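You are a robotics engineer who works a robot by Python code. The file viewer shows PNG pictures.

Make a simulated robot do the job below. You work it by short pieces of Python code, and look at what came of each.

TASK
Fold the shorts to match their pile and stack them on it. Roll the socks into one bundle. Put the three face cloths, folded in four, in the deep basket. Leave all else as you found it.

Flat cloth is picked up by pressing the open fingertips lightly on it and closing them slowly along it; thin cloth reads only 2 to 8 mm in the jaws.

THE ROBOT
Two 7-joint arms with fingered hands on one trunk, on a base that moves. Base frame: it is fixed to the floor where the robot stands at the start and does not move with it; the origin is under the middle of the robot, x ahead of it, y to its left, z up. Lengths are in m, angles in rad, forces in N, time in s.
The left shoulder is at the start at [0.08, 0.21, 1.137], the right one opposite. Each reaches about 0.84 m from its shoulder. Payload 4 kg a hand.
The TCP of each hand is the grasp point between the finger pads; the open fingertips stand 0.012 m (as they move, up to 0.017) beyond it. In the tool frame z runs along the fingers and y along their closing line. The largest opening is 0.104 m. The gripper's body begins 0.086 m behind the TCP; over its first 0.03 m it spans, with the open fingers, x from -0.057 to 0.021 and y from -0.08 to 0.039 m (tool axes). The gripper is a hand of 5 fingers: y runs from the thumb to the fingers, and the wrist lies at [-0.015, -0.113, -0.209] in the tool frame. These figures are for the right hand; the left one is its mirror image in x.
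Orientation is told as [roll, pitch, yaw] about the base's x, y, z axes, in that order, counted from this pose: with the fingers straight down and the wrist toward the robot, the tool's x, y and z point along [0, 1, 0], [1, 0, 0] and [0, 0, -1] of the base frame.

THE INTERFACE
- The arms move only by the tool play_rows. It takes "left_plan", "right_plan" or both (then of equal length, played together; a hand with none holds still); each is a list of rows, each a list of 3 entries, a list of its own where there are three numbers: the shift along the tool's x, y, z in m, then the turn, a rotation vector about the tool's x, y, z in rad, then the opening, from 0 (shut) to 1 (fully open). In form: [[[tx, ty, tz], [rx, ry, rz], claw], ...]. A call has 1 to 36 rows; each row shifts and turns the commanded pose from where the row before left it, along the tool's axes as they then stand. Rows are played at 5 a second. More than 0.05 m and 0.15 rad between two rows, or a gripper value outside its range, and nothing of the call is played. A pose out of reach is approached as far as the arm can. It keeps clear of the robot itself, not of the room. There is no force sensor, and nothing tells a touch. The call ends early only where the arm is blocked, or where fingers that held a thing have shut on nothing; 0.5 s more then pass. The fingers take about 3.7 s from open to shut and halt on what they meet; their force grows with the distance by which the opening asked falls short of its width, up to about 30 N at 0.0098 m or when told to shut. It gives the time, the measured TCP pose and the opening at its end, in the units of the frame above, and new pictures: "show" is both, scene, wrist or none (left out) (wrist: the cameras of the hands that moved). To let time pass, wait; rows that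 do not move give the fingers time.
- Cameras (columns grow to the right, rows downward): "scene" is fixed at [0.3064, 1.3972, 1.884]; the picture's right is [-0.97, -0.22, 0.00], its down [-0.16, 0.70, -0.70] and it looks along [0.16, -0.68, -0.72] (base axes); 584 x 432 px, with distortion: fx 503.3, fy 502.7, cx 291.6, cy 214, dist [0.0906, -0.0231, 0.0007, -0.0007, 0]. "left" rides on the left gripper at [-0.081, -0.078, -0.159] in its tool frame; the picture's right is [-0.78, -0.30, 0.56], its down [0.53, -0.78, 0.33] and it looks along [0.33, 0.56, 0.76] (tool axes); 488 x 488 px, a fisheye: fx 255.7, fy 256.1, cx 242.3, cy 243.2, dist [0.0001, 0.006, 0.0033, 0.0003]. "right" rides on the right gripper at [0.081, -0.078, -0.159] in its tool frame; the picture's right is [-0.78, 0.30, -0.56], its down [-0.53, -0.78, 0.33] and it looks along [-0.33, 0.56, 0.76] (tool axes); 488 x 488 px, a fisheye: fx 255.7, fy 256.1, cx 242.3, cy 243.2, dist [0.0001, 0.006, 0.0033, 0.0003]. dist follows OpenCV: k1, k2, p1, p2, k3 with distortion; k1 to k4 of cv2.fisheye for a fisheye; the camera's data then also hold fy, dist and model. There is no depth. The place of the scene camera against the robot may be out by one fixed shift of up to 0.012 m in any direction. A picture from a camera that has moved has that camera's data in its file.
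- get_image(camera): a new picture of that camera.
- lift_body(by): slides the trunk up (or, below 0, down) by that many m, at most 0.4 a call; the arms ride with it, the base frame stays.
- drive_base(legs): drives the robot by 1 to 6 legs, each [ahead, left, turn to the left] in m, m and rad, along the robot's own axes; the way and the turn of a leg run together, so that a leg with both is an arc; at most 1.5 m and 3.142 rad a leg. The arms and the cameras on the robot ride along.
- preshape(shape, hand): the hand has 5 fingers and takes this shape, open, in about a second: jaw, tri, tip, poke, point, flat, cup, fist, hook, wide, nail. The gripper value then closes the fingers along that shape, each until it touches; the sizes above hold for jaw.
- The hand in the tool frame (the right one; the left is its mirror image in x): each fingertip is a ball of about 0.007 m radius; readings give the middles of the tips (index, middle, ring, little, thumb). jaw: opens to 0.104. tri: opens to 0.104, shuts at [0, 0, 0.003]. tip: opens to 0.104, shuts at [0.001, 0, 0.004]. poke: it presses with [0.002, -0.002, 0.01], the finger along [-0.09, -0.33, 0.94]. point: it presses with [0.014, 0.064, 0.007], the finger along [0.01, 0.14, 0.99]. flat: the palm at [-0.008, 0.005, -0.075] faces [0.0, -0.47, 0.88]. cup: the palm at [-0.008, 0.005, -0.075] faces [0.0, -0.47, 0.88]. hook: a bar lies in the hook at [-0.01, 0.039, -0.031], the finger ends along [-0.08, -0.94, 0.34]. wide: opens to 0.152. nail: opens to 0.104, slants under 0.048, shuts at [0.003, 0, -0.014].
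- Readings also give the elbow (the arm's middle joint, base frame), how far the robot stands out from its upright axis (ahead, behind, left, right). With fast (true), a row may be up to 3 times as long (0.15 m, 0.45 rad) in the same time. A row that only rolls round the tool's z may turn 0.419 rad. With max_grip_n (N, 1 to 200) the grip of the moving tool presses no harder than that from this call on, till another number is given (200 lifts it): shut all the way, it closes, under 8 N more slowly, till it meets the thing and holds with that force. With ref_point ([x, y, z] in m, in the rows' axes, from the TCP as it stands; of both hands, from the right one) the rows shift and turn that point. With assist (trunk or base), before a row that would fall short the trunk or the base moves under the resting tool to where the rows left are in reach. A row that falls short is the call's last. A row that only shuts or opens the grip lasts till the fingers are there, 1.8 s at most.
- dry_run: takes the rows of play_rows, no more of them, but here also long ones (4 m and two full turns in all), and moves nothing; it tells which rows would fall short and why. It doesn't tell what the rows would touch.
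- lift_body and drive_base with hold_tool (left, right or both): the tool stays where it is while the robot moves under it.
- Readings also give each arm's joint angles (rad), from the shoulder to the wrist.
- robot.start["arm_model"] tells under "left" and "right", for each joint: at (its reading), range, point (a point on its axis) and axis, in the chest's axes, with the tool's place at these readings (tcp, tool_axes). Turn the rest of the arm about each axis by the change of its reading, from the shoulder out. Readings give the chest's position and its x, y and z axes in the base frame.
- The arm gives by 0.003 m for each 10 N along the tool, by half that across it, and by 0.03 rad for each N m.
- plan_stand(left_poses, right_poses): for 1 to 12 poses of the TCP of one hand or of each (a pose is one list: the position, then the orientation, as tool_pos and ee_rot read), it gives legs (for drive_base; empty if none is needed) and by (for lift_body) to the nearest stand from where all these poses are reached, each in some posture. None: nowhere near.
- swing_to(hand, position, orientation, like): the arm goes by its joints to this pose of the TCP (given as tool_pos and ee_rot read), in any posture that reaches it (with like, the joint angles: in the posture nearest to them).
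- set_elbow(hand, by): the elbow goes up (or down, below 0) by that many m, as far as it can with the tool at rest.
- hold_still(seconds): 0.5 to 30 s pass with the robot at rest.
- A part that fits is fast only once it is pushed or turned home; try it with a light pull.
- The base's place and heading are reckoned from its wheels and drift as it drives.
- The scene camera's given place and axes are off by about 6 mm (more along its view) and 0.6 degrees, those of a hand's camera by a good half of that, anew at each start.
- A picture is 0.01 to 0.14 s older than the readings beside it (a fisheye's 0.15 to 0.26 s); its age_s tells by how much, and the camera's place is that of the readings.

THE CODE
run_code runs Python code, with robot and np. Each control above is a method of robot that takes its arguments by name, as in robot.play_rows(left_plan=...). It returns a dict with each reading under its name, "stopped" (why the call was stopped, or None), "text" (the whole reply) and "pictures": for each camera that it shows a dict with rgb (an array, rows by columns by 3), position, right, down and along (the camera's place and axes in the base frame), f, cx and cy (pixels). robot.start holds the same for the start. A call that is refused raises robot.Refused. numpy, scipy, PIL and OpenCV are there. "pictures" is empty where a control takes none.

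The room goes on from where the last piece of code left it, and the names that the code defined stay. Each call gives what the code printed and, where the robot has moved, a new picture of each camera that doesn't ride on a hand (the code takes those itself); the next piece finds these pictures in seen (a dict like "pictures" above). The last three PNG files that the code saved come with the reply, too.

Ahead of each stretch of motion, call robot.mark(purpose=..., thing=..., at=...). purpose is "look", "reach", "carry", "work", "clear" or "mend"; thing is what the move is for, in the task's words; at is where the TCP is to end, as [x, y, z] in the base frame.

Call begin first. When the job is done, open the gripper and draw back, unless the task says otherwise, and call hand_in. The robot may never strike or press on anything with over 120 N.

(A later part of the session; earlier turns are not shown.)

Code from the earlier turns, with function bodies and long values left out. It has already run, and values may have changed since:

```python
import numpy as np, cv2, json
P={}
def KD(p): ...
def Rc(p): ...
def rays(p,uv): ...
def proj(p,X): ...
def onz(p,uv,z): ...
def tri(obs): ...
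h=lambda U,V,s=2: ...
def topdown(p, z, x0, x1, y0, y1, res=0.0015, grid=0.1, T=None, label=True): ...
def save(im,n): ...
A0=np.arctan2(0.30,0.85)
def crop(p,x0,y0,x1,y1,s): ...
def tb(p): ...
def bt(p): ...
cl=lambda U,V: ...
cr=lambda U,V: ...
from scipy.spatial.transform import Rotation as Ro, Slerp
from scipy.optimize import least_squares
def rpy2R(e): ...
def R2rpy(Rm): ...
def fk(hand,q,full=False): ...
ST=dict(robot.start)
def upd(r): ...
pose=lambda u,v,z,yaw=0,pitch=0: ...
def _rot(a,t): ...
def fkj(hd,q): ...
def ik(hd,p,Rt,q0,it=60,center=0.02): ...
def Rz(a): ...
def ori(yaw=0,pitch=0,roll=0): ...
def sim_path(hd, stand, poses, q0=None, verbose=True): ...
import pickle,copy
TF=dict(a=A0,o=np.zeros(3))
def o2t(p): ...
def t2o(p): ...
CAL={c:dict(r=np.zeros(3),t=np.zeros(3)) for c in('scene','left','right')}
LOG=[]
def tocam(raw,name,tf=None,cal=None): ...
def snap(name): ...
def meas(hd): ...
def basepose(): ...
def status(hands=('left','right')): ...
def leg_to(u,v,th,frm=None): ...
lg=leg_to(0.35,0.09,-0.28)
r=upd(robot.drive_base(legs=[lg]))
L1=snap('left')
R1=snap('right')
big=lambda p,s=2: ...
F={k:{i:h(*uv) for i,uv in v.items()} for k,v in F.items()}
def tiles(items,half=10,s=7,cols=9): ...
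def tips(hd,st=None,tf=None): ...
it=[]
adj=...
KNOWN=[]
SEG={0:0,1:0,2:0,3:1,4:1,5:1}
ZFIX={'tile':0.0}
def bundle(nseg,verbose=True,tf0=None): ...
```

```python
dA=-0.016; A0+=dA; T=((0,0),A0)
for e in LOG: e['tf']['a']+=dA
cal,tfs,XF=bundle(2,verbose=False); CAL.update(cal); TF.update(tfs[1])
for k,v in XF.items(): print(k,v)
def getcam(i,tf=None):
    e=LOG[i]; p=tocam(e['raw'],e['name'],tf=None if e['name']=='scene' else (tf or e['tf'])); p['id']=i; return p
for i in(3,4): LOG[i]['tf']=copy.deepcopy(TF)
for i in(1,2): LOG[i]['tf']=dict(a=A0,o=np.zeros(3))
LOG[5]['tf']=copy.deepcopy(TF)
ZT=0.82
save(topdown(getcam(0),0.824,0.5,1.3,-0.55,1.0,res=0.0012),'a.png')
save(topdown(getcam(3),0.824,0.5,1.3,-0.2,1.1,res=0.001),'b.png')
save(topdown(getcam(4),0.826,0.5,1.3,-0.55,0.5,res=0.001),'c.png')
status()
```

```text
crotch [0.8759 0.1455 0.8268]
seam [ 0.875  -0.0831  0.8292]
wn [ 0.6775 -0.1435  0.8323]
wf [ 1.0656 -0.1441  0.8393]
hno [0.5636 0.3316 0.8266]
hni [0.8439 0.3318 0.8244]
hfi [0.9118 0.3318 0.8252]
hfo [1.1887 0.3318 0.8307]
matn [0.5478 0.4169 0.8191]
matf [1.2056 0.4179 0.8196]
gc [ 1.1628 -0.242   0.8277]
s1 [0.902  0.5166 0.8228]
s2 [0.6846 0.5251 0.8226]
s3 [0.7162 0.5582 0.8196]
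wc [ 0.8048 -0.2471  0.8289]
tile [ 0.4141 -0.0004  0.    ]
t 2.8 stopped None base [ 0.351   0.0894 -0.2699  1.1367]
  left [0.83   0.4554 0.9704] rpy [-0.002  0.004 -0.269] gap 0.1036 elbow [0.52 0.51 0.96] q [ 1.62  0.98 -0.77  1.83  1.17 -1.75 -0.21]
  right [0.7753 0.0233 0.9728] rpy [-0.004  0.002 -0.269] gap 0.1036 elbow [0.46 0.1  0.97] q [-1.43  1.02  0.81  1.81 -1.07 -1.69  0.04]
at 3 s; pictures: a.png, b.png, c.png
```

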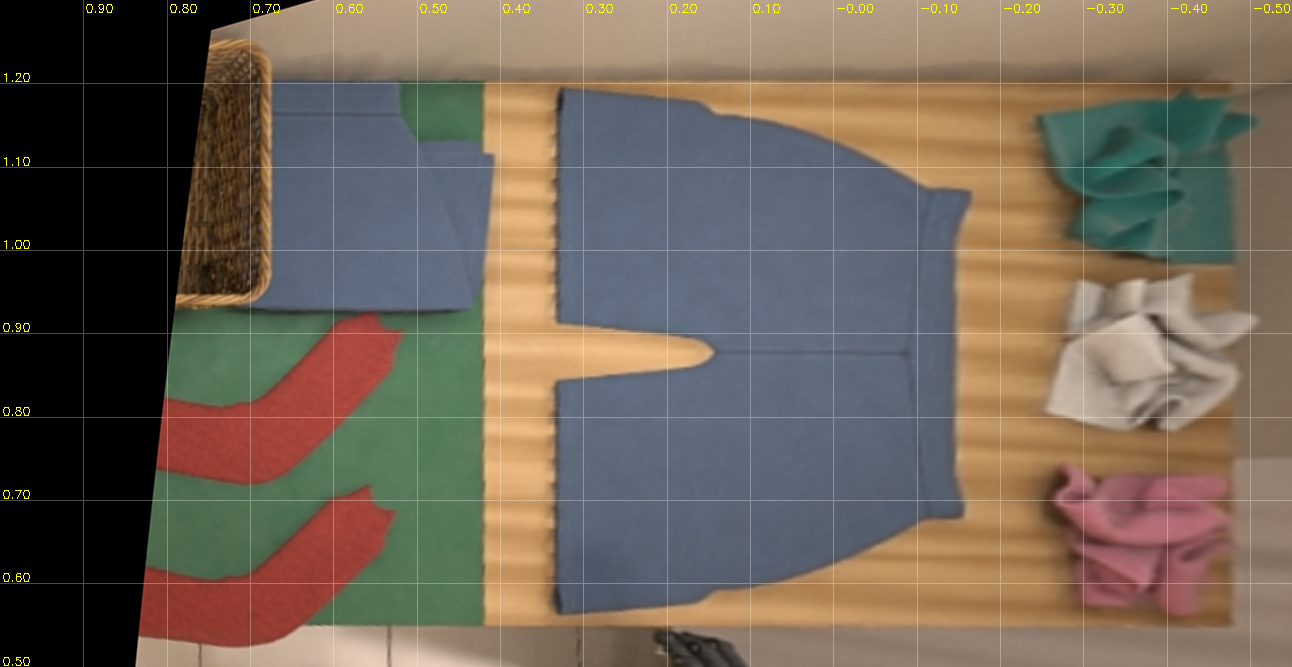

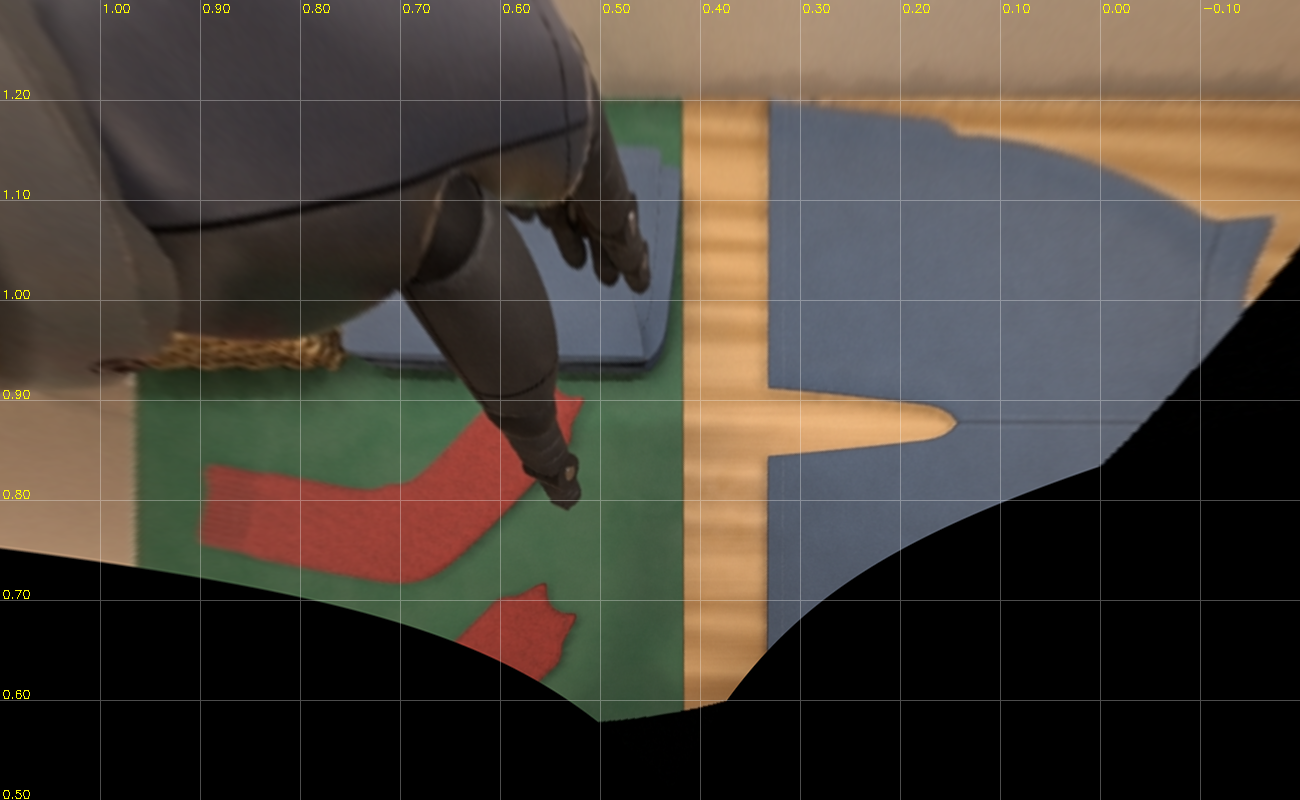

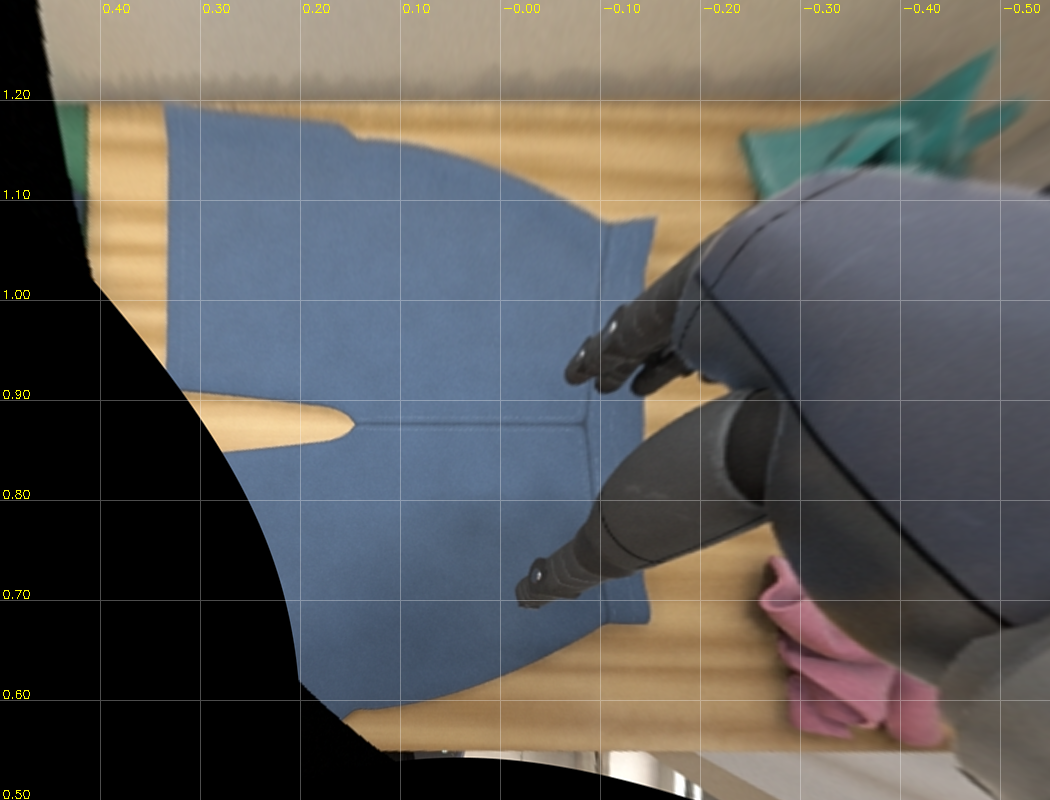

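```python
# wall corner (vertical line)
A_=[];b_=[]
for i,pts in[(2,[(650,245),(890,76)]),(0,[(233,178),(205,60)]),(4,[(735,428),(975,308)])]:
    p=getcam(i)
    for uv in pts:
        d=rays(p,h(*uv))[0][:2]; d/=np.linalg.norm(d); n=np.array([-d[1],d[0]]); A_.append(n); b_.append(n@p['position'][:2])
print('wall corner',np.linalg.lstsq(np.array(A_),np.array(b_),rcond=None)[0])
def onu(p,uv,u):
    d=rays(p,uv); t=(u-p['position'][0])/d[:,0]; return p['position']+d*t[:,None]
for i,uv in[(3,(170,70)),(3,(30,230)),(1,(170,70)),(1,(30,230)),(4,(800,70)),(4,(940,220)),(2,(800,70))]: print(i,uv,onu(getcam(i),h(*uv),1.23))
from scipy.interpolate import CubicSpline,PchipInterpolator
from scipy.spatial.transform import RotationSpline
CMD={}; CLAW={'left':1.0,'right':1.0}
def sync(hands=('left','right')):
    for hd in hands: CMD[hd]=meas(hd)
sync()
def path(hd,wps,n=None,v=0.035,w=0.11,ease=True,start=None,ts=None):
    """wps: list of (pos,R|None,claw|None) in the table frame -> dense poses"""
    p0,R_0,c0=start if start is not None else (*CMD[hd],CLAW[hd])
    Pp=[np.array(p0)];Rs=[R_0];Cs=[c0]
    for wp in wps:
        wp=list(wp)+[None]*(3-len(wp)); Pp.append(Pp[-1] if wp[0] is None else np.array(wp[0],float)); Rs.append(Rs[-1] if wp[1] is None else wp[1]); Cs.append(Cs[-1] if wp[2] is None else wp[2])
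    Pp=np.array(Pp); rs=Ro.from_matrix(np.array(Rs))
    d=np.maximum(np.maximum(np.linalg.norm(np.diff(Pp,axis=0),axis=1)/v,(rs[1:]*rs[:-1].inv()).magnitude()/w),1e-3)
    s=np.r_[0,np.cumsum(d)]; tot=s[-1]; s=s/tot if ts is None else np.r_[0,ts]
    if n is None: n=int(np.ceil(tot*(1.2 if ease else 1)))+(1 if ease else 0)
    t=np.arange(1,n+1)/n
    if ease:
        a=0.2; vm=1/(1-a); t=np.where(t<a,vm*t*t/(2*a),np.where(t>1-a,1-vm*(1-t)**2/(2*a),vm*(t-a/2)))
    t=np.clip(t,0,1); pos=PchipInterpolator(s,Pp)(t); rr=Slerp(s,rs)(t).as_matrix(); cc=np.interp(t,s,Cs)
    return [(pos[i],rr[i],float(cc[i])) for i in range(n)]
def paths(Lw=None,Rw=None,n=None,**k):
    if n is None: n=max([len(path(hd,w_,**k)) for hd,w_ in(('left',Lw),('right',Rw)) if w_])
    return (path('left',Lw,n=n,**k) if Lw else None),(path('right',Rw,n=n,**k) if Rw else None)
def torows(cur,poses):
    p,Rm=cur; rows=[]
    for q,Rq,c in poses:
        rows.append([[float(x) for x in Rm.T@(q-p)],[float(x) for x in Ro.from_matrix(Rm.T@Rq).as_rotvec()],float(np.clip(c,0,1))]); p,Rm=q,Rq
    return rows
def dry(Lp=None,Rp=None):
    kw={}
    for hd,ps in(('left',Lp),('right',Rp)):
        if ps:
            if len(ps)>36: ps=[ps[i] for i in np.linspace(0,len(ps)-1,36).round().astype(int)]
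            kw[hd+'_plan']=torows(CMD[hd],ps)
    t=robot.dry_run(**kw)['text']; print('DRY:',' | '.join(l for l in t.split('\n') if 'fingertips' not in l)); return 'every row is in reach' in t
def play(Lp=None,Rp=None,quiet=False,**kw):
    n=len(Lp or Rp); hands=[hd for hd,ps in(('left',Lp),('right',Rp)) if ps]
    for hd,ps in(('left',Lp),('right',Rp)):
        if ps:
            rows=torows(CMD[hd],ps); mx=max(np.linalg.norm(r[0]) for r in rows); mr=max(np.linalg.norm(r[1]) for r in rows)
            assert len(ps)==n and mx<=(0.15 if kw.get('fast') else 0.05) and mr<=(0.45 if kw.get('fast') else 0.15),(hd,len(ps),n,mx,mr)
    for i in range(0,n,36):
        k={hd+'_plan':torows(CMD[hd],ps[i:i+36]) for hd,ps in(('left',Lp),('right',Rp)) if ps}
        r=upd(robot.play_rows(**k,**kw)); bad=bool(r['stopped'])
        for hd,ps in(('left',Lp),('right',Rp)):
            if ps:
                q=ps[i:i+36][-1]; CMD[hd]=(np.array(q[0]),q[1]); CLAW[hd]=q[2]
                if np.linalg.norm(meas(hd)[0]-CMD[hd][0])>0.012: bad=True
        if bad:
            print('!!! STOPPED/SHORT',r['stopped']); print('\n'.join(l for l in r['text'].split('\n') if not any(x in l for x in('fingertips','joint angles','chest','shape','stands','trunk travel')))); sync(hands); status(hands); raise RuntimeError('stopped')
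    extra=[k for k in r if k not in robot.start]
    if extra: print({k:r[k] for k in extra})
    if not quiet: rep(hands)
    return r
def rep(hands=('left','right')):
    for hd in hands:
        p,Rm=meas(hd); tp=tips(hd)
        print(f"{hd[0]} t={ST['time_s']} p",p,'d(mm)',((p-CMD[hd][0])*1000).round(1),'dR',(Ro.from_matrix(Rm@CMD[hd][1].T).as_rotvec()).round(3),'gap',ST[hd+'_finger_gap'],'tipz',(tp[:,2]-0.007).round(4),'elb',o2t(ST[hd+'_elbow']).round(2))
def mark(purpose,thing,at): robot.mark(purpose=purpose,thing=thing,at=[float(x) for x in t2o(at)])
Lp,Rp=paths([((1.10,0.305,0.90),ori(0),0.6),((1.141,0.298,0.855),ori(0),0.6)],[((0.99,-0.10,0.90),ori(0),0.6),((1.021,-0.113,0.860),ori(0),0.6)])
print(len(Lp)); dry(Lp+[(np.array([1.141,0.298,0.83]),ori(0),0.6)],Rp+[(np.array([1.021,-0.113,0.83]),ori(0),0.6)])
```

```text
wall corner [ 1.2189 -0.6058]
3 (170, 70) [[1.23   0.3789 1.1792]]
3 (30, 230) [[1.23   0.5564 1.2032]]
1 (170, 70) [[1.23   0.2092 1.2169]]
1 (30, 230) [[1.23   0.5031 1.2552]]
4 (800, 70) [[ 1.23   -0.1483  1.1909]]
4 (940, 220) [[ 1.23   -0.4215  1.2499]]
2 (800, 70) [[ 1.23   -0.5024  1.2388]]
14
DRY: every row is in reach
at 3 s; pictures: scene
```

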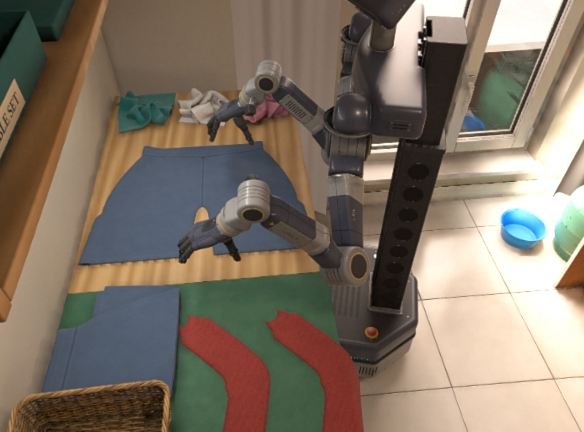

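```python
mark('reach','shorts',[1.141,0.298,0.835])
play(Lp,Rp); status()
print(ST['left_fingertips'],ST['right_fingertips'])
L2=snap('left');R2=snap('right')
save(big(L2),'a.png');save(big(R2),'b.png')
```

```text
{"left joints allow a turn about the tool's z of": [0.698, -1.047], "right joints allow a turn about the tool's z of": [1.047, -0.873]}
l t=6.7 p [1.1391 0.2973 0.8575] d(mm) [-1.9 -0.7  2.5] dR [-0.002 -0.003 -0.004] gap 0.0614 tipz [0.8466 0.8468 0.8512 0.8622 0.847 ] elb [0.73 0.39 1.02]
r t=6.7 p [ 1.0194 -0.1141  0.8619] d(mm) [-1.6 -1.1  1.9] dR [-0.002  0.    -0.006] gap 0.0614 tipz [0.8509 0.8506 0.8554 0.8669 0.852 ] elb [ 0.63 -0.03  1.01]
t 6.7 stopped None base [ 0.3511  0.0893 -0.2699  1.1362]
  left [1.1391 0.2973 0.8575] rpy [-0.002 -0.003 -0.004] gap 0.0614 elbow [0.73 0.39 1.02] q [ 0.65  1.2  -0.91  0.75  0.7  -1.06  0.22]
  right [ 1.0194 -0.1141  0.8619] rpy [-0.002  0.    -0.006] gap 0.0614 elbow [ 0.63 -0.03  1.01] q [-0.62  1.19  0.95  0.83 -0.67 -1.1  -0.33]
[[-0.0061, 0.0374, 0.004], [0.011, 0.0384, 0.0038], [0.0271, 0.0394, -0.0006], [0.0415, 0.0372, -0.0117], [0.0001, -0.0398, 0.0034]] [[0.0065, 0.0379, 0.004], [-0.0105, 0.0376, 0.0043], [-0.0272, 0.0392, -0.0004], [-0.0439, 0.0406, -0.0119], [-0.0006, -0.0387, 0.0029]]
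at 7 s; pictures: scene, a.png, b.png
```

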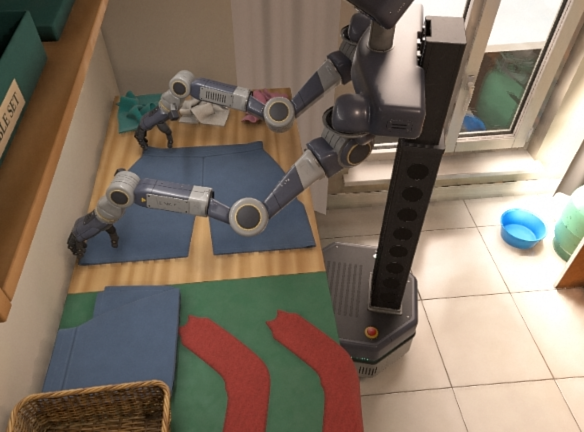

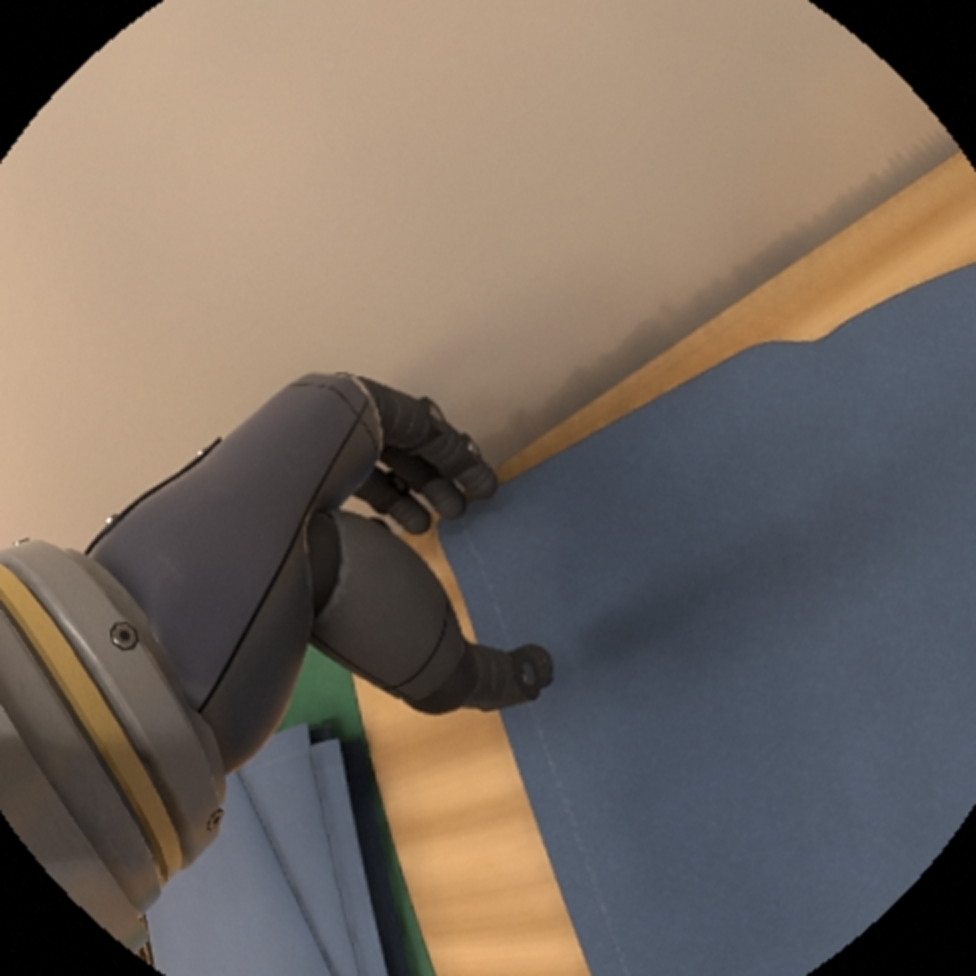

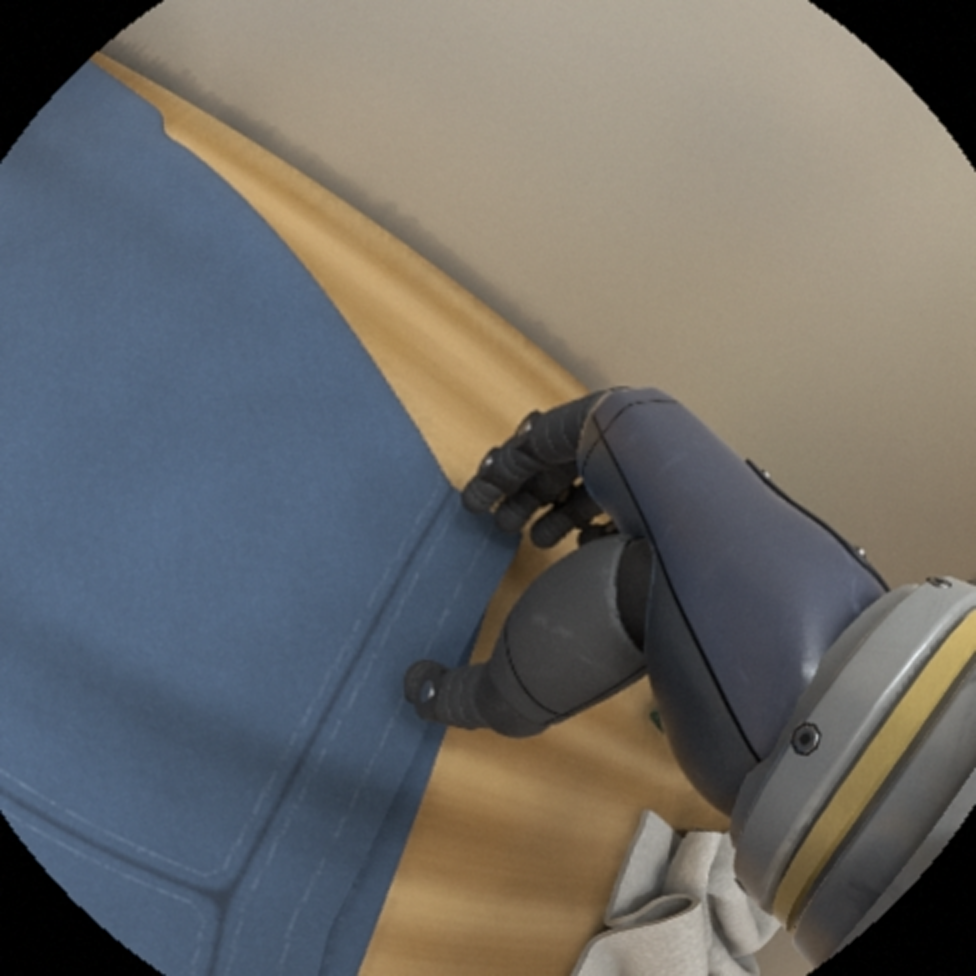

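```python
def td(p,z,u0,u1,v0,v1,res=0.0005,pts=None,grid=0.05):
    im=topdown(p,z,u0,u1,v0,v1,res=res,grid=grid)
    if pts is not None:
        for q in np.array(pts).reshape(-1,np.array(pts).shape[-1]): cv2.circle(im,(int((v1-q[1])/res),int((u1-q[0])/res)),max(2,int(0.007/res)),(255,255,0),1)
    return im
a=td(L2,0.828,0.95,1.25,0.15,0.45,pts=tips('left')); b=td(R2,0.832,0.85,1.15,-0.25,0.05,pts=tips('right'))
n=min(a.shape[0],b.shape[0]); save(np.hstack([a[:n],b[:n]]),'a.png')
save(crop(L2,60,340,230,488,6),'b.png')
save(crop(L1,140,150,290,380,5),'c.png')
```

```text
at 7 s; pictures: a.png, b.png, c.png
```

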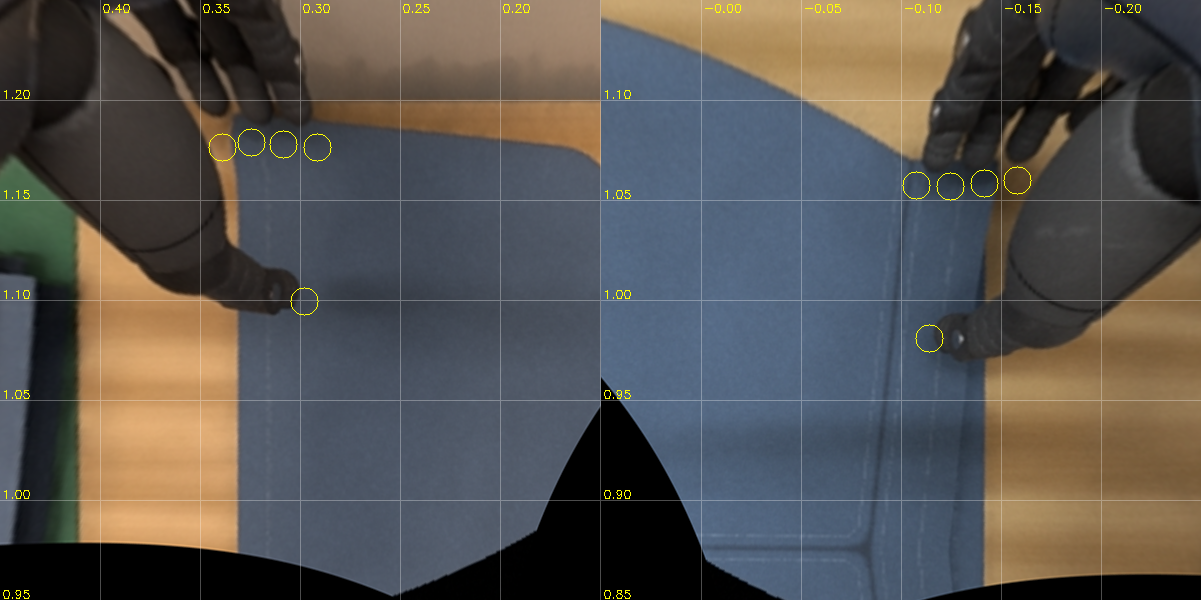

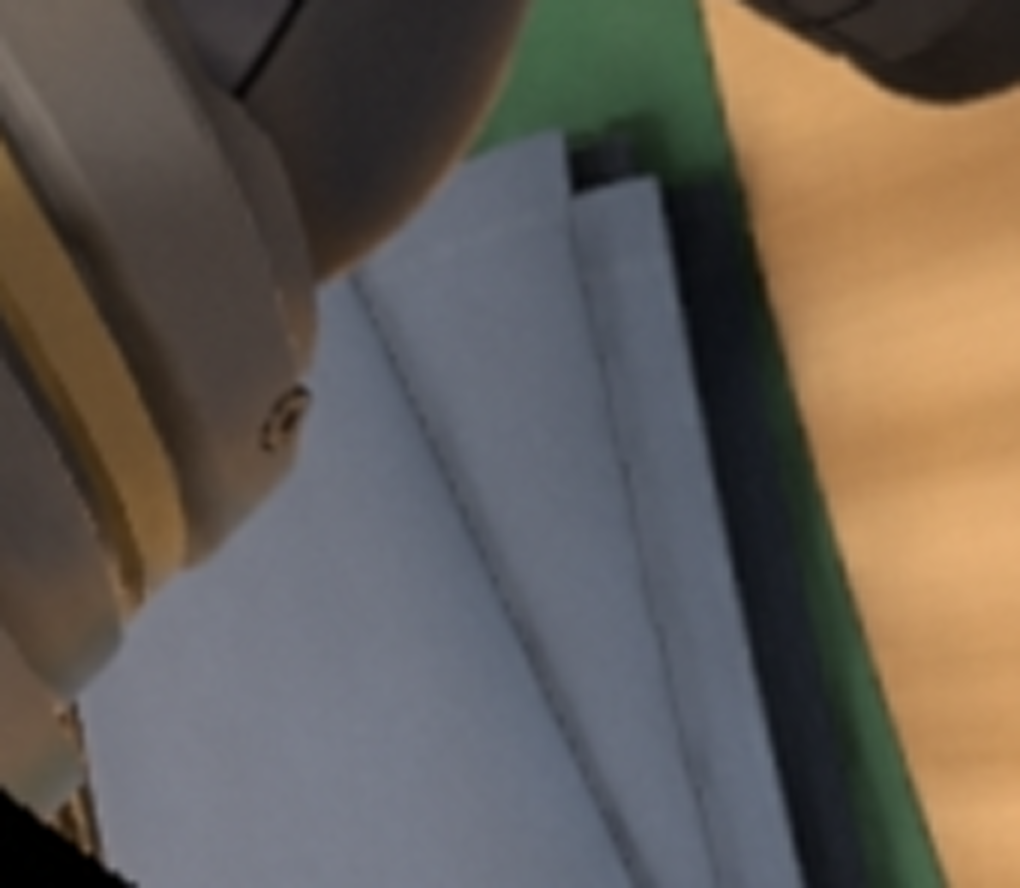

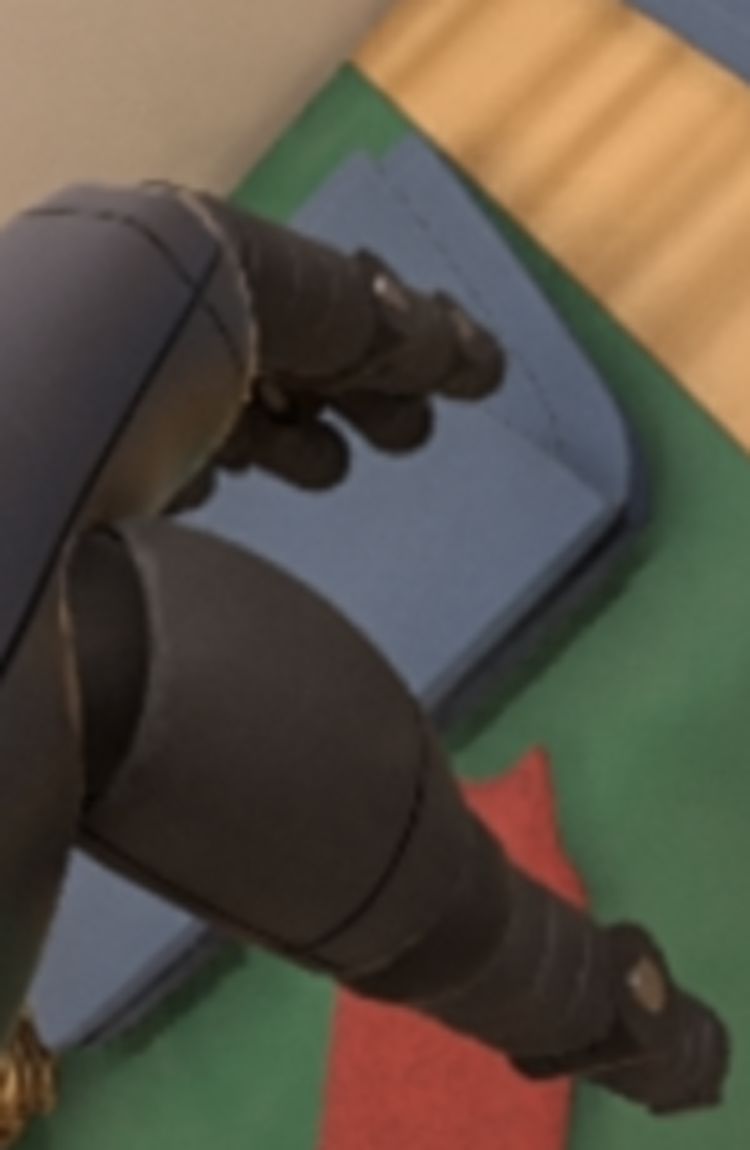

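```python
def dz(hands,d,n=1,**k):
    ps={hd:path(hd,[(CMD[hd][0]+np.array(d[hd] if isinstance(d,dict) else d,float),None,None)],n=n,ease=n>2) for hd in hands}
    return play(ps.get('left'),ps.get('right'),**k)
dz(['left','right'],{'left':[0.002,0,-0.019],'right':[0.002,0,-0.022]},n=3)
print(ST['left_fingertips'],ST['right_fingertips'])
dz(['left','right'],[0,0,-0.003])
print(ST['left_fingertips'],ST['right_fingertips'])
dz(['left','right'],[0,0,-0.003])
print(ST['left_fingertips'],ST['right_fingertips'])
L3=snap('left');R3=snap('right')
save(crop(L3,160,170,340,400,4),'a.png');save(crop(R3,150,170,330,400,4),'b.png')
```

```text
{"left joints allow a turn about the tool's z of": [0.698, -1.047], "right joints allow a turn about the tool's z of": [1.047, -0.873]}
l t=7.8 p [1.1412 0.2968 0.8378] d(mm) [-1.8 -1.2  1.8] dR [-0.002 -0.002 -0.004] gap 0.0614 tipz [0.8269 0.8271 0.8314 0.8419 0.8273] elb [0.73 0.38 1.01]
r t=7.8 p [ 1.0219 -0.114   0.8399] d(mm) [-1.1 -1.   1.9] dR [-0.002  0.    -0.006] gap 0.0614 tipz [0.8289 0.8286 0.8334 0.8449 0.83  ] elb [ 0.62 -0.03  1.01]
[[-0.0061, 0.0374, 0.004], [0.011, 0.0384, 0.0038], [0.0271, 0.0394, -0.0006], [0.0413, 0.0358, -0.0111], [0.0001, -0.0398, 0.0034]] [[0.0065, 0.0379, 0.004], [-0.0105, 0.0376, 0.0043], [-0.0272, 0.0392, -0.0004], [-0.0439, 0.0406, -0.0119], [-0.0006, -0.0387, 0.0029]]
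{"left joints allow a turn about the tool's z of": [0.698, -1.047], "right joints allow a turn about the tool's z of": [1.047, -0.873]}
l t=8.5 p [1.1417 0.2967 0.8356] d(mm) [-1.3 -1.3  2.6] dR [-0.002 -0.003 -0.004] gap 0.0614 tipz [0.8247 0.8249 0.8293 0.8394 0.8251] elb [0.73 0.38 1.01]
r t=8.5 p [ 1.0215 -0.1144  0.8364] d(mm) [-1.5 -1.4  1.4] dR [-0.002  0.    -0.006] gap 0.0617 tipz [0.8254 0.8251 0.8299 0.8414 0.8265] elb [ 0.62 -0.03  1.01]
[[-0.0061, 0.0374, 0.004], [0.011, 0.0384, 0.0038], [0.0271, 0.0394, -0.0006], [0.0409, 0.0357, -0.0108], [0.0001, -0.0398, 0.0034]] [[0.0065, 0.0379, 0.004], [-0.0105, 0.0376, 0.0043], [-0.0272, 0.0392, -0.0004], [-0.0439, 0.0406, -0.0119], [-0.0006, -0.0387, 0.0029]]
{"left joints allow a turn about the tool's z of": [0.698, -1.047], "right joints allow a turn about the tool's z of": [1.047, -0.873]}
l t=9.2 p [1.1415 0.297  0.8335] d(mm) [-1.5 -1.   3.5] dR [-0.002 -0.005 -0.004] gap 0.0614 tipz [0.8227 0.8229 0.8272 0.8376 0.8229] elb [0.73 0.38 1.01]
r t=9.2 p [ 1.0218 -0.114   0.8351] d(mm) [-1.2 -1.   3.1] dR [-0.002 -0.004 -0.008] gap 0.0617 tipz [0.8242 0.824  0.8287 0.8403 0.825 ] elb [ 0.62 -0.03  1.  ]
[[-0.0061, 0.0374, 0.004], [0.011, 0.0384, 0.0038], [0.0271, 0.0394, -0.0006], [0.0413, 0.037, -0.011], [0.0001, -0.0398, 0.0034]] [[0.0065, 0.0379, 0.004], [-0.0105, 0.0376, 0.0043], [-0.0272, 0.0392, -0.0004], [-0.0439, 0.0406, -0.0119], [-0.0006, -0.0387, 0.0029]]
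at 9 s; pictures: scene, a.png, b.png
```

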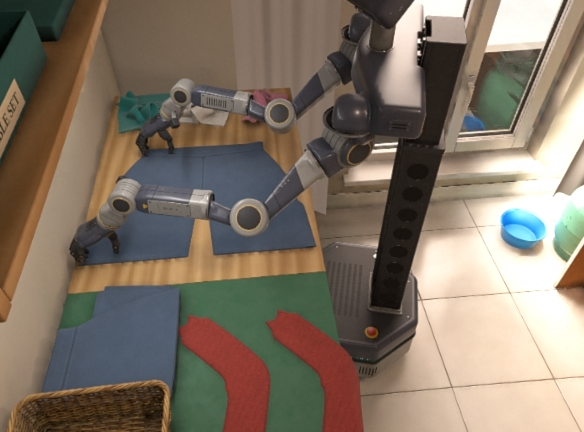

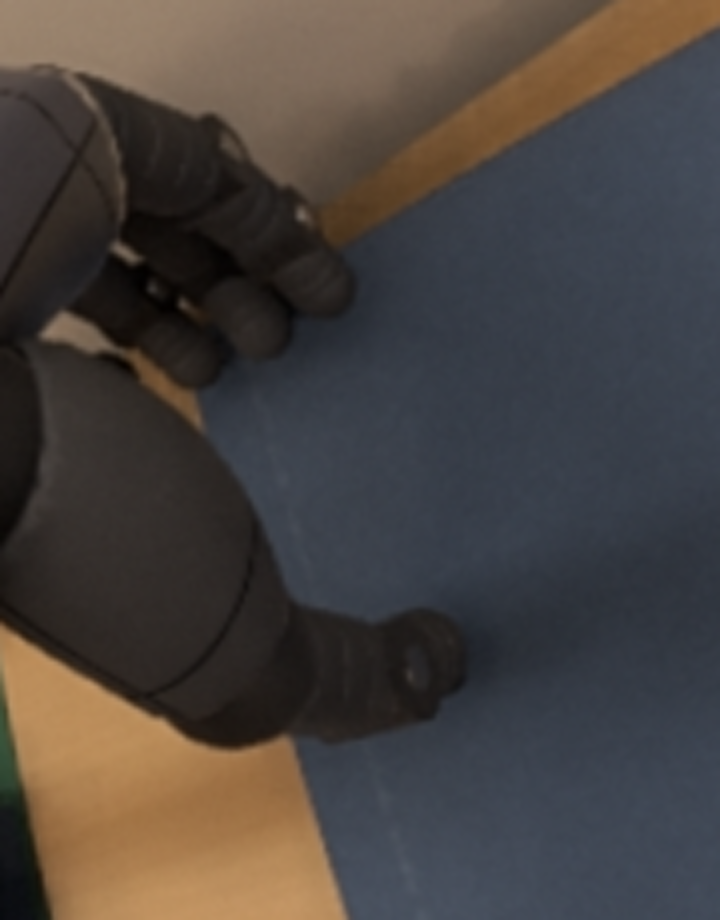

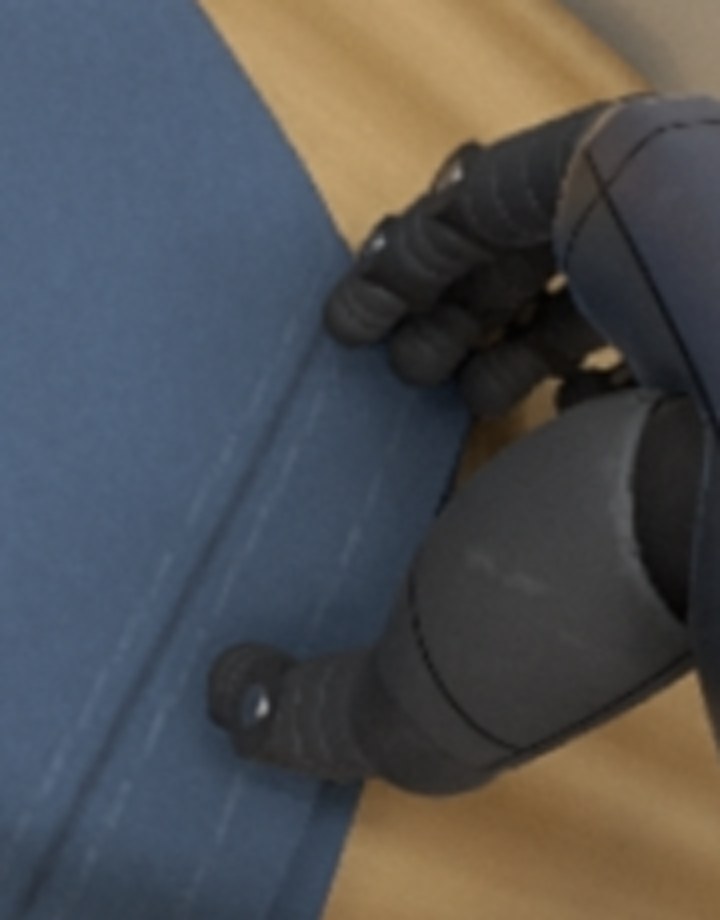

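```python
_extra_ignore=True
def play(Lp=None,Rp=None,quiet=False,**kw):
    n=len(Lp or Rp); hands=[hd for hd,ps in(('left',Lp),('right',Rp)) if ps]
    for hd,ps in(('left',Lp),('right',Rp)):
        if ps:
            rows=torows(CMD[hd],ps); mx=max(np.linalg.norm(r[0]) for r in rows); mr=max(np.linalg.norm(r[1]) for r in rows)
            assert len(ps)==n and mx<=(0.15 if kw.get('fast') else 0.05) and mr<=(0.45 if kw.get('fast') else 0.15),(hd,len(ps),n,mx,mr)
    for i in range(0,n,36):
        k={hd+'_plan':torows(CMD[hd],ps[i:i+36]) for hd,ps in(('left',Lp),('right',Rp)) if ps}
        r=upd(robot.play_rows(**k,**kw)); bad=bool(r['stopped'])
        for hd,ps in(('left',Lp),('right',Rp)):
            if ps:
                q=ps[i:i+36][-1]; CMD[hd]=(np.array(q[0]),q[1]); CLAW[hd]=q[2]
                if np.linalg.norm(meas(hd)[0]-CMD[hd][0])>0.012: bad=True
        if bad:
            print('!!! STOPPED/SHORT',r['stopped']); print('\n'.join(l for l in r['text'].split('\n') if not any(x in l for x in('fingertips','joint angles','chest','shape','stands','trunk travel')))); sync(hands); status(hands); raise RuntimeError('stopped')
    extra=[k for k in r if k not in robot.start and 'allow a turn' not in k]
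    if extra: print({k:r[k] for k in extra})
    if not quiet: rep(hands)
    return r
def pinch_path(hd,anchor=-1.0,n=None,to=0.0,dzz=0.0,extra=2):
    # anchor -1: thumb stays, +1: fingers stay, 0: symmetric
    p,Rm=CMD[hd]; c0=CLAW[hd]; n=n or int(np.ceil((c0-to)*22)); y=Rm[:,1].copy(); y[2]=0; out=[]
    for i in range(1,n+1):
        c=c0+(to-c0)*i/n; out.append((p+anchor*y*(c0-max(c,0.05))*0.052+[0,0,dzz*i/n],Rm,c))
    return out+[out[-1]]*extra
mark('work','shorts',[1.113,0.298,0.833])
play(pinch_path('left'),pinch_path('right'))
print(ST['left_fingertips'],ST['right_fingertips'])
L4=snap('left');R4=snap('right')
save(crop(L4,140,150,360,420,3.5),'a.png');save(crop(R4,130,150,350,420,3.5),'b.png')
```

```text
l t=12.9 p [1.113  0.2975 0.8324] d(mm) [-1.4 -0.5  2.4] dR [-0.002 -0.003 -0.004] gap 0.0017 tipz [0.8257 0.8244 0.8251 0.8371 0.8338] elb [0.71 0.4  0.99]
r t=12.9 p [ 0.9933 -0.114   0.8351] d(mm) [-1.1 -1.   3.1] dR [-0.002 -0.002 -0.006] gap 0.0056 tipz [0.8255 0.825  0.8276 0.8402 0.8316] elb [ 0.6  -0.02  0.99]
[[-0.0089, -0.0018, -0.0003], [0.011, 0.0032, 0.001], [0.0264, 0.005, 0.0003], [0.0425, 0.0071, -0.0118], [-0.0008, 0.015, -0.0084]] [[0.0123, 0.01, 0.0026], [-0.0113, 0.0104, 0.0031], [-0.0266, 0.0073, 0.0006], [-0.0429, 0.0101, -0.012], [0.0003, 0.0049, -0.0035]]
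at 13 s; pictures: scene, a.png, b.png
```

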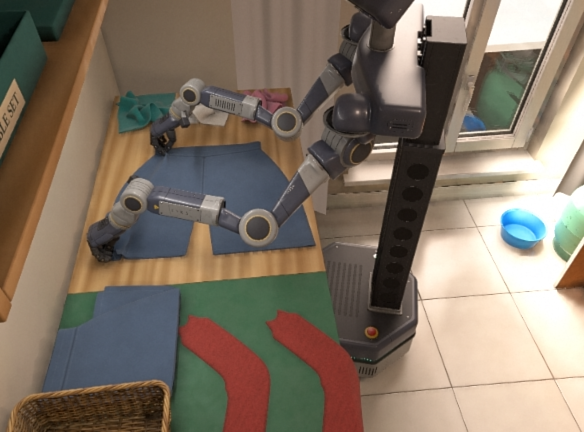

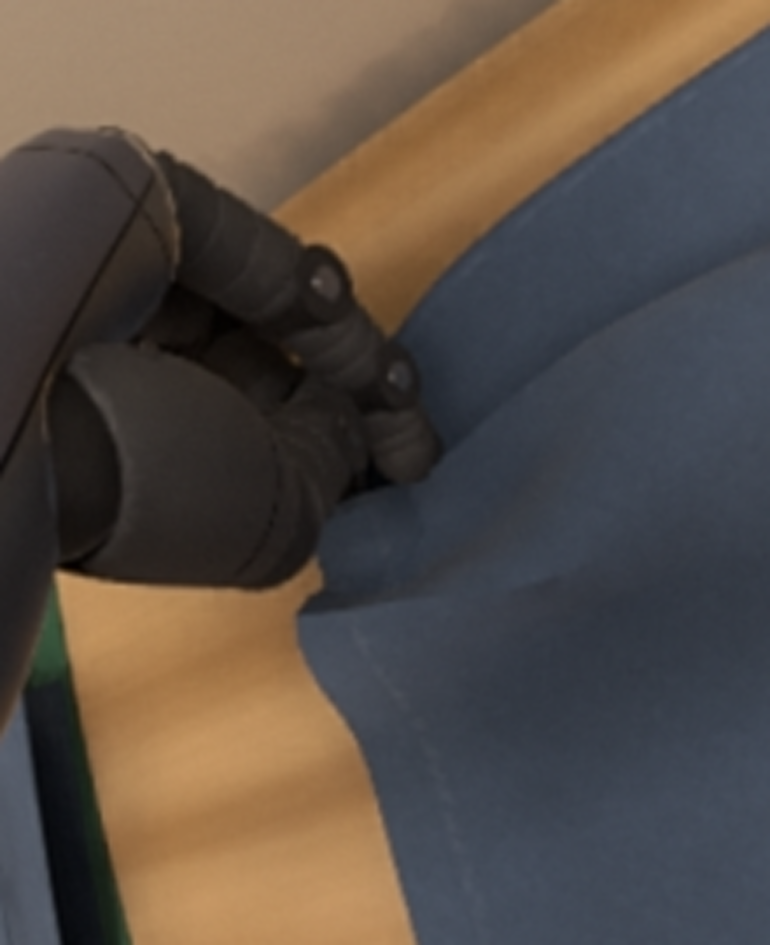

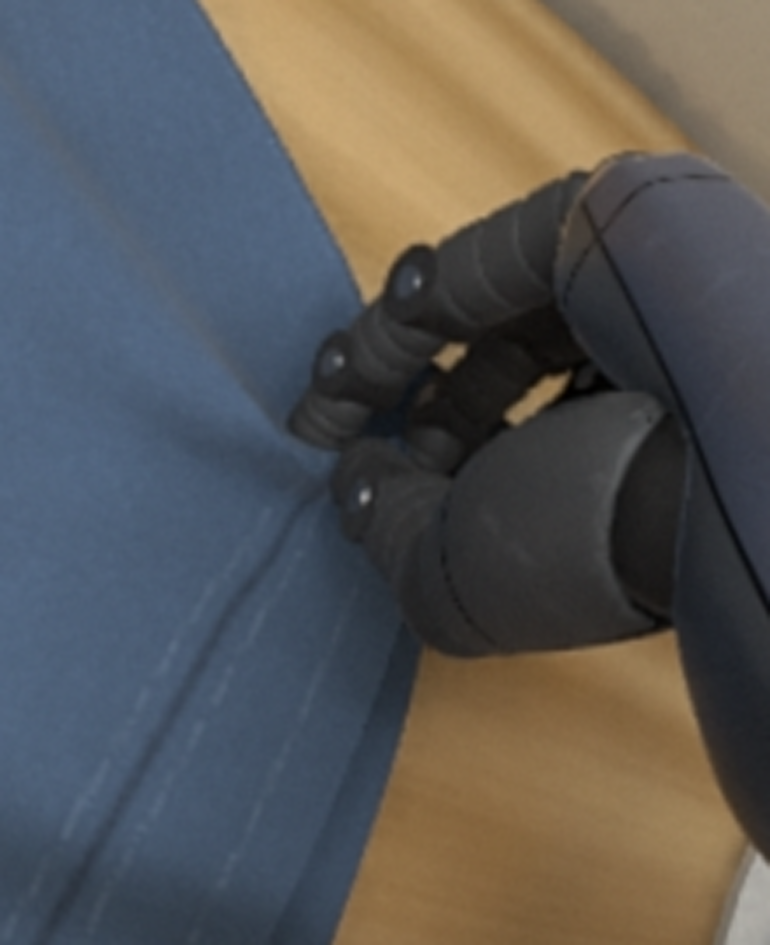

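```python
S4=snap('scene')
save(np.hstack([crop(S4,70,190,170,290,6),crop(S4,120,90,220,190,6)]),'a.png')
a=td(L4,0.828,0.95,1.25,0.10,0.40,pts=tips('left')); b=td(R4,0.832,0.85,1.15,-0.22,0.08,pts=tips('right'))
n=min(a.shape[0],b.shape[0]); save(np.hstack([a[:n],b[:n]]),'b.png')
def gam(im,g=0.6): return (255*(im/255.)**g).astype(np.uint8)
save(np.hstack([gam(crop(L4,190,230,300,340,6)),gam(crop(R4,185,230,295,340,6))]),'c.png')
```

```text
at 15 s; pictures: a.png, b.png, c.png
```

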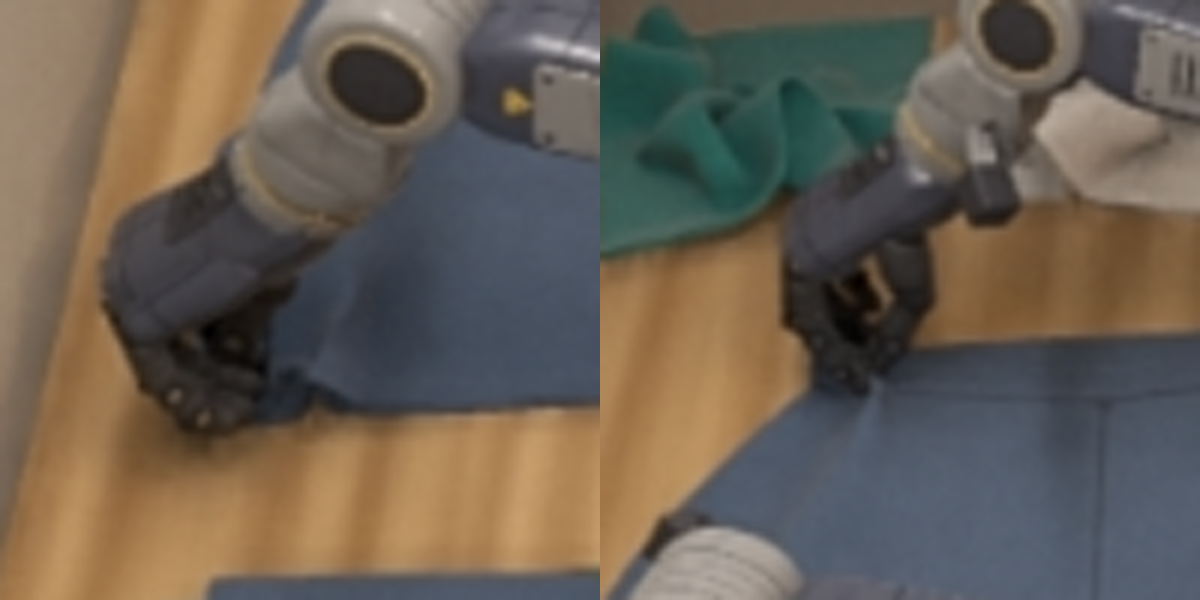

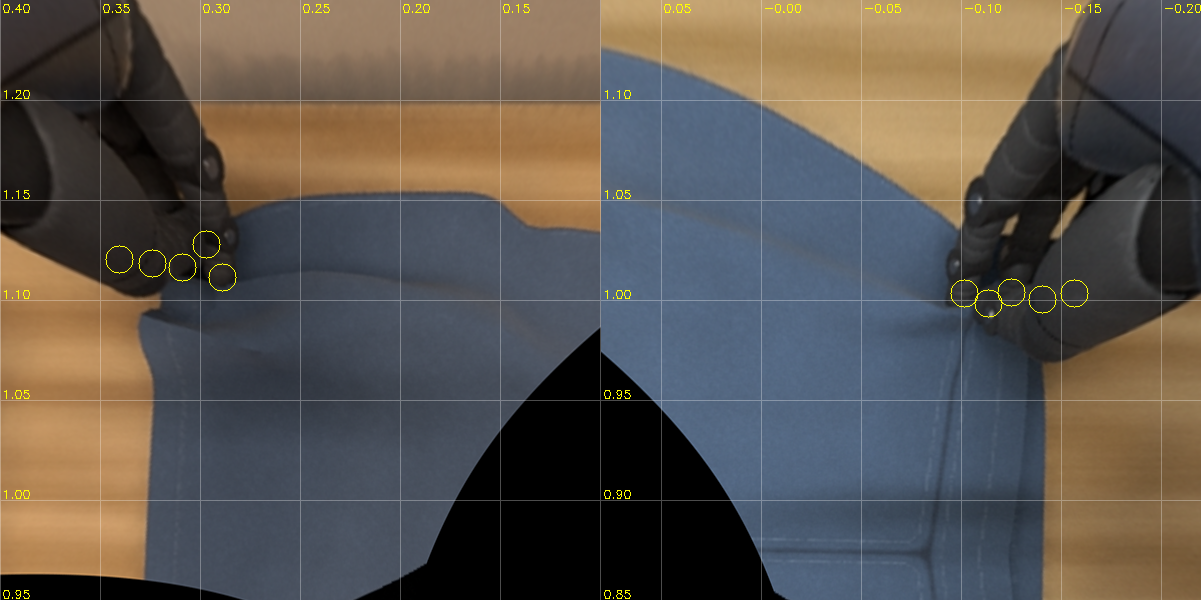

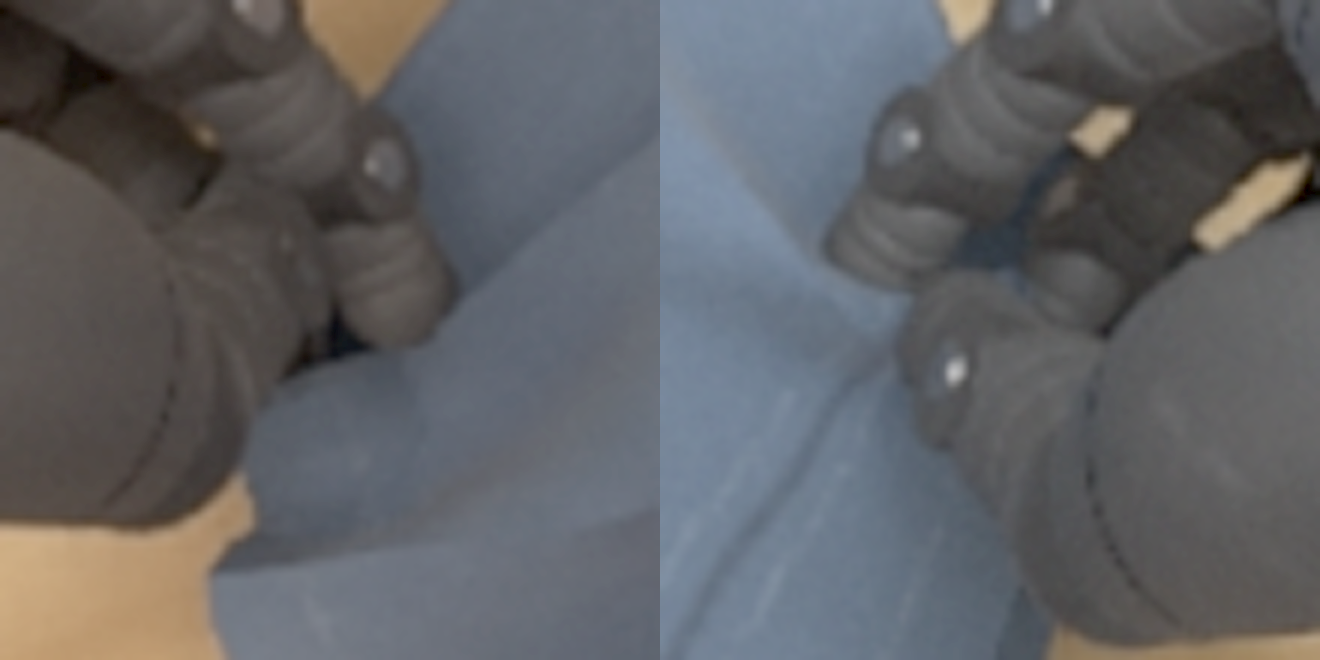

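```python
mark('mend','shorts',[1.10,0.295,0.832])
p=CMD['left'][0]
Lp=path('left',[(p+[-0.002,0,0.010],None,0.12),(p+[-0.008,-0.002,0.028],ori(0,-0.02),0.45),(p+[-0.010,-0.003,0.028],ori(0,-0.025),0.7)],n=13,ts=[0.25,0.65,1],ease=False)
play(Lp)
print(ST['left_fingertips'])
L5=snap('left');S5=snap('scene')
save(gam(crop(L5,140,150,380,440,3.5),0.8),'a.png'); save(td(L5,0.828,0.95,1.25,0.10,0.40,pts=tips('left')),'b.png')
```

```text
l t=18.3 p [1.1025 0.2942 0.8606] d(mm) [-1.9 -0.8  2.6] dR [ 0.002 -0.003 -0.002] gap 0.0713 tipz [0.8506 0.8506 0.8552 0.8679 0.8499] elb [0.71 0.41 0.99]
[[-0.0054, 0.0432, 0.0042], [0.0113, 0.0429, 0.0042], [0.0282, 0.0437, -0.0003], [0.0422, 0.0437, -0.013], [0.0003, -0.0441, 0.0025]]
at 18 s; pictures: scene, a.png, b.png
```

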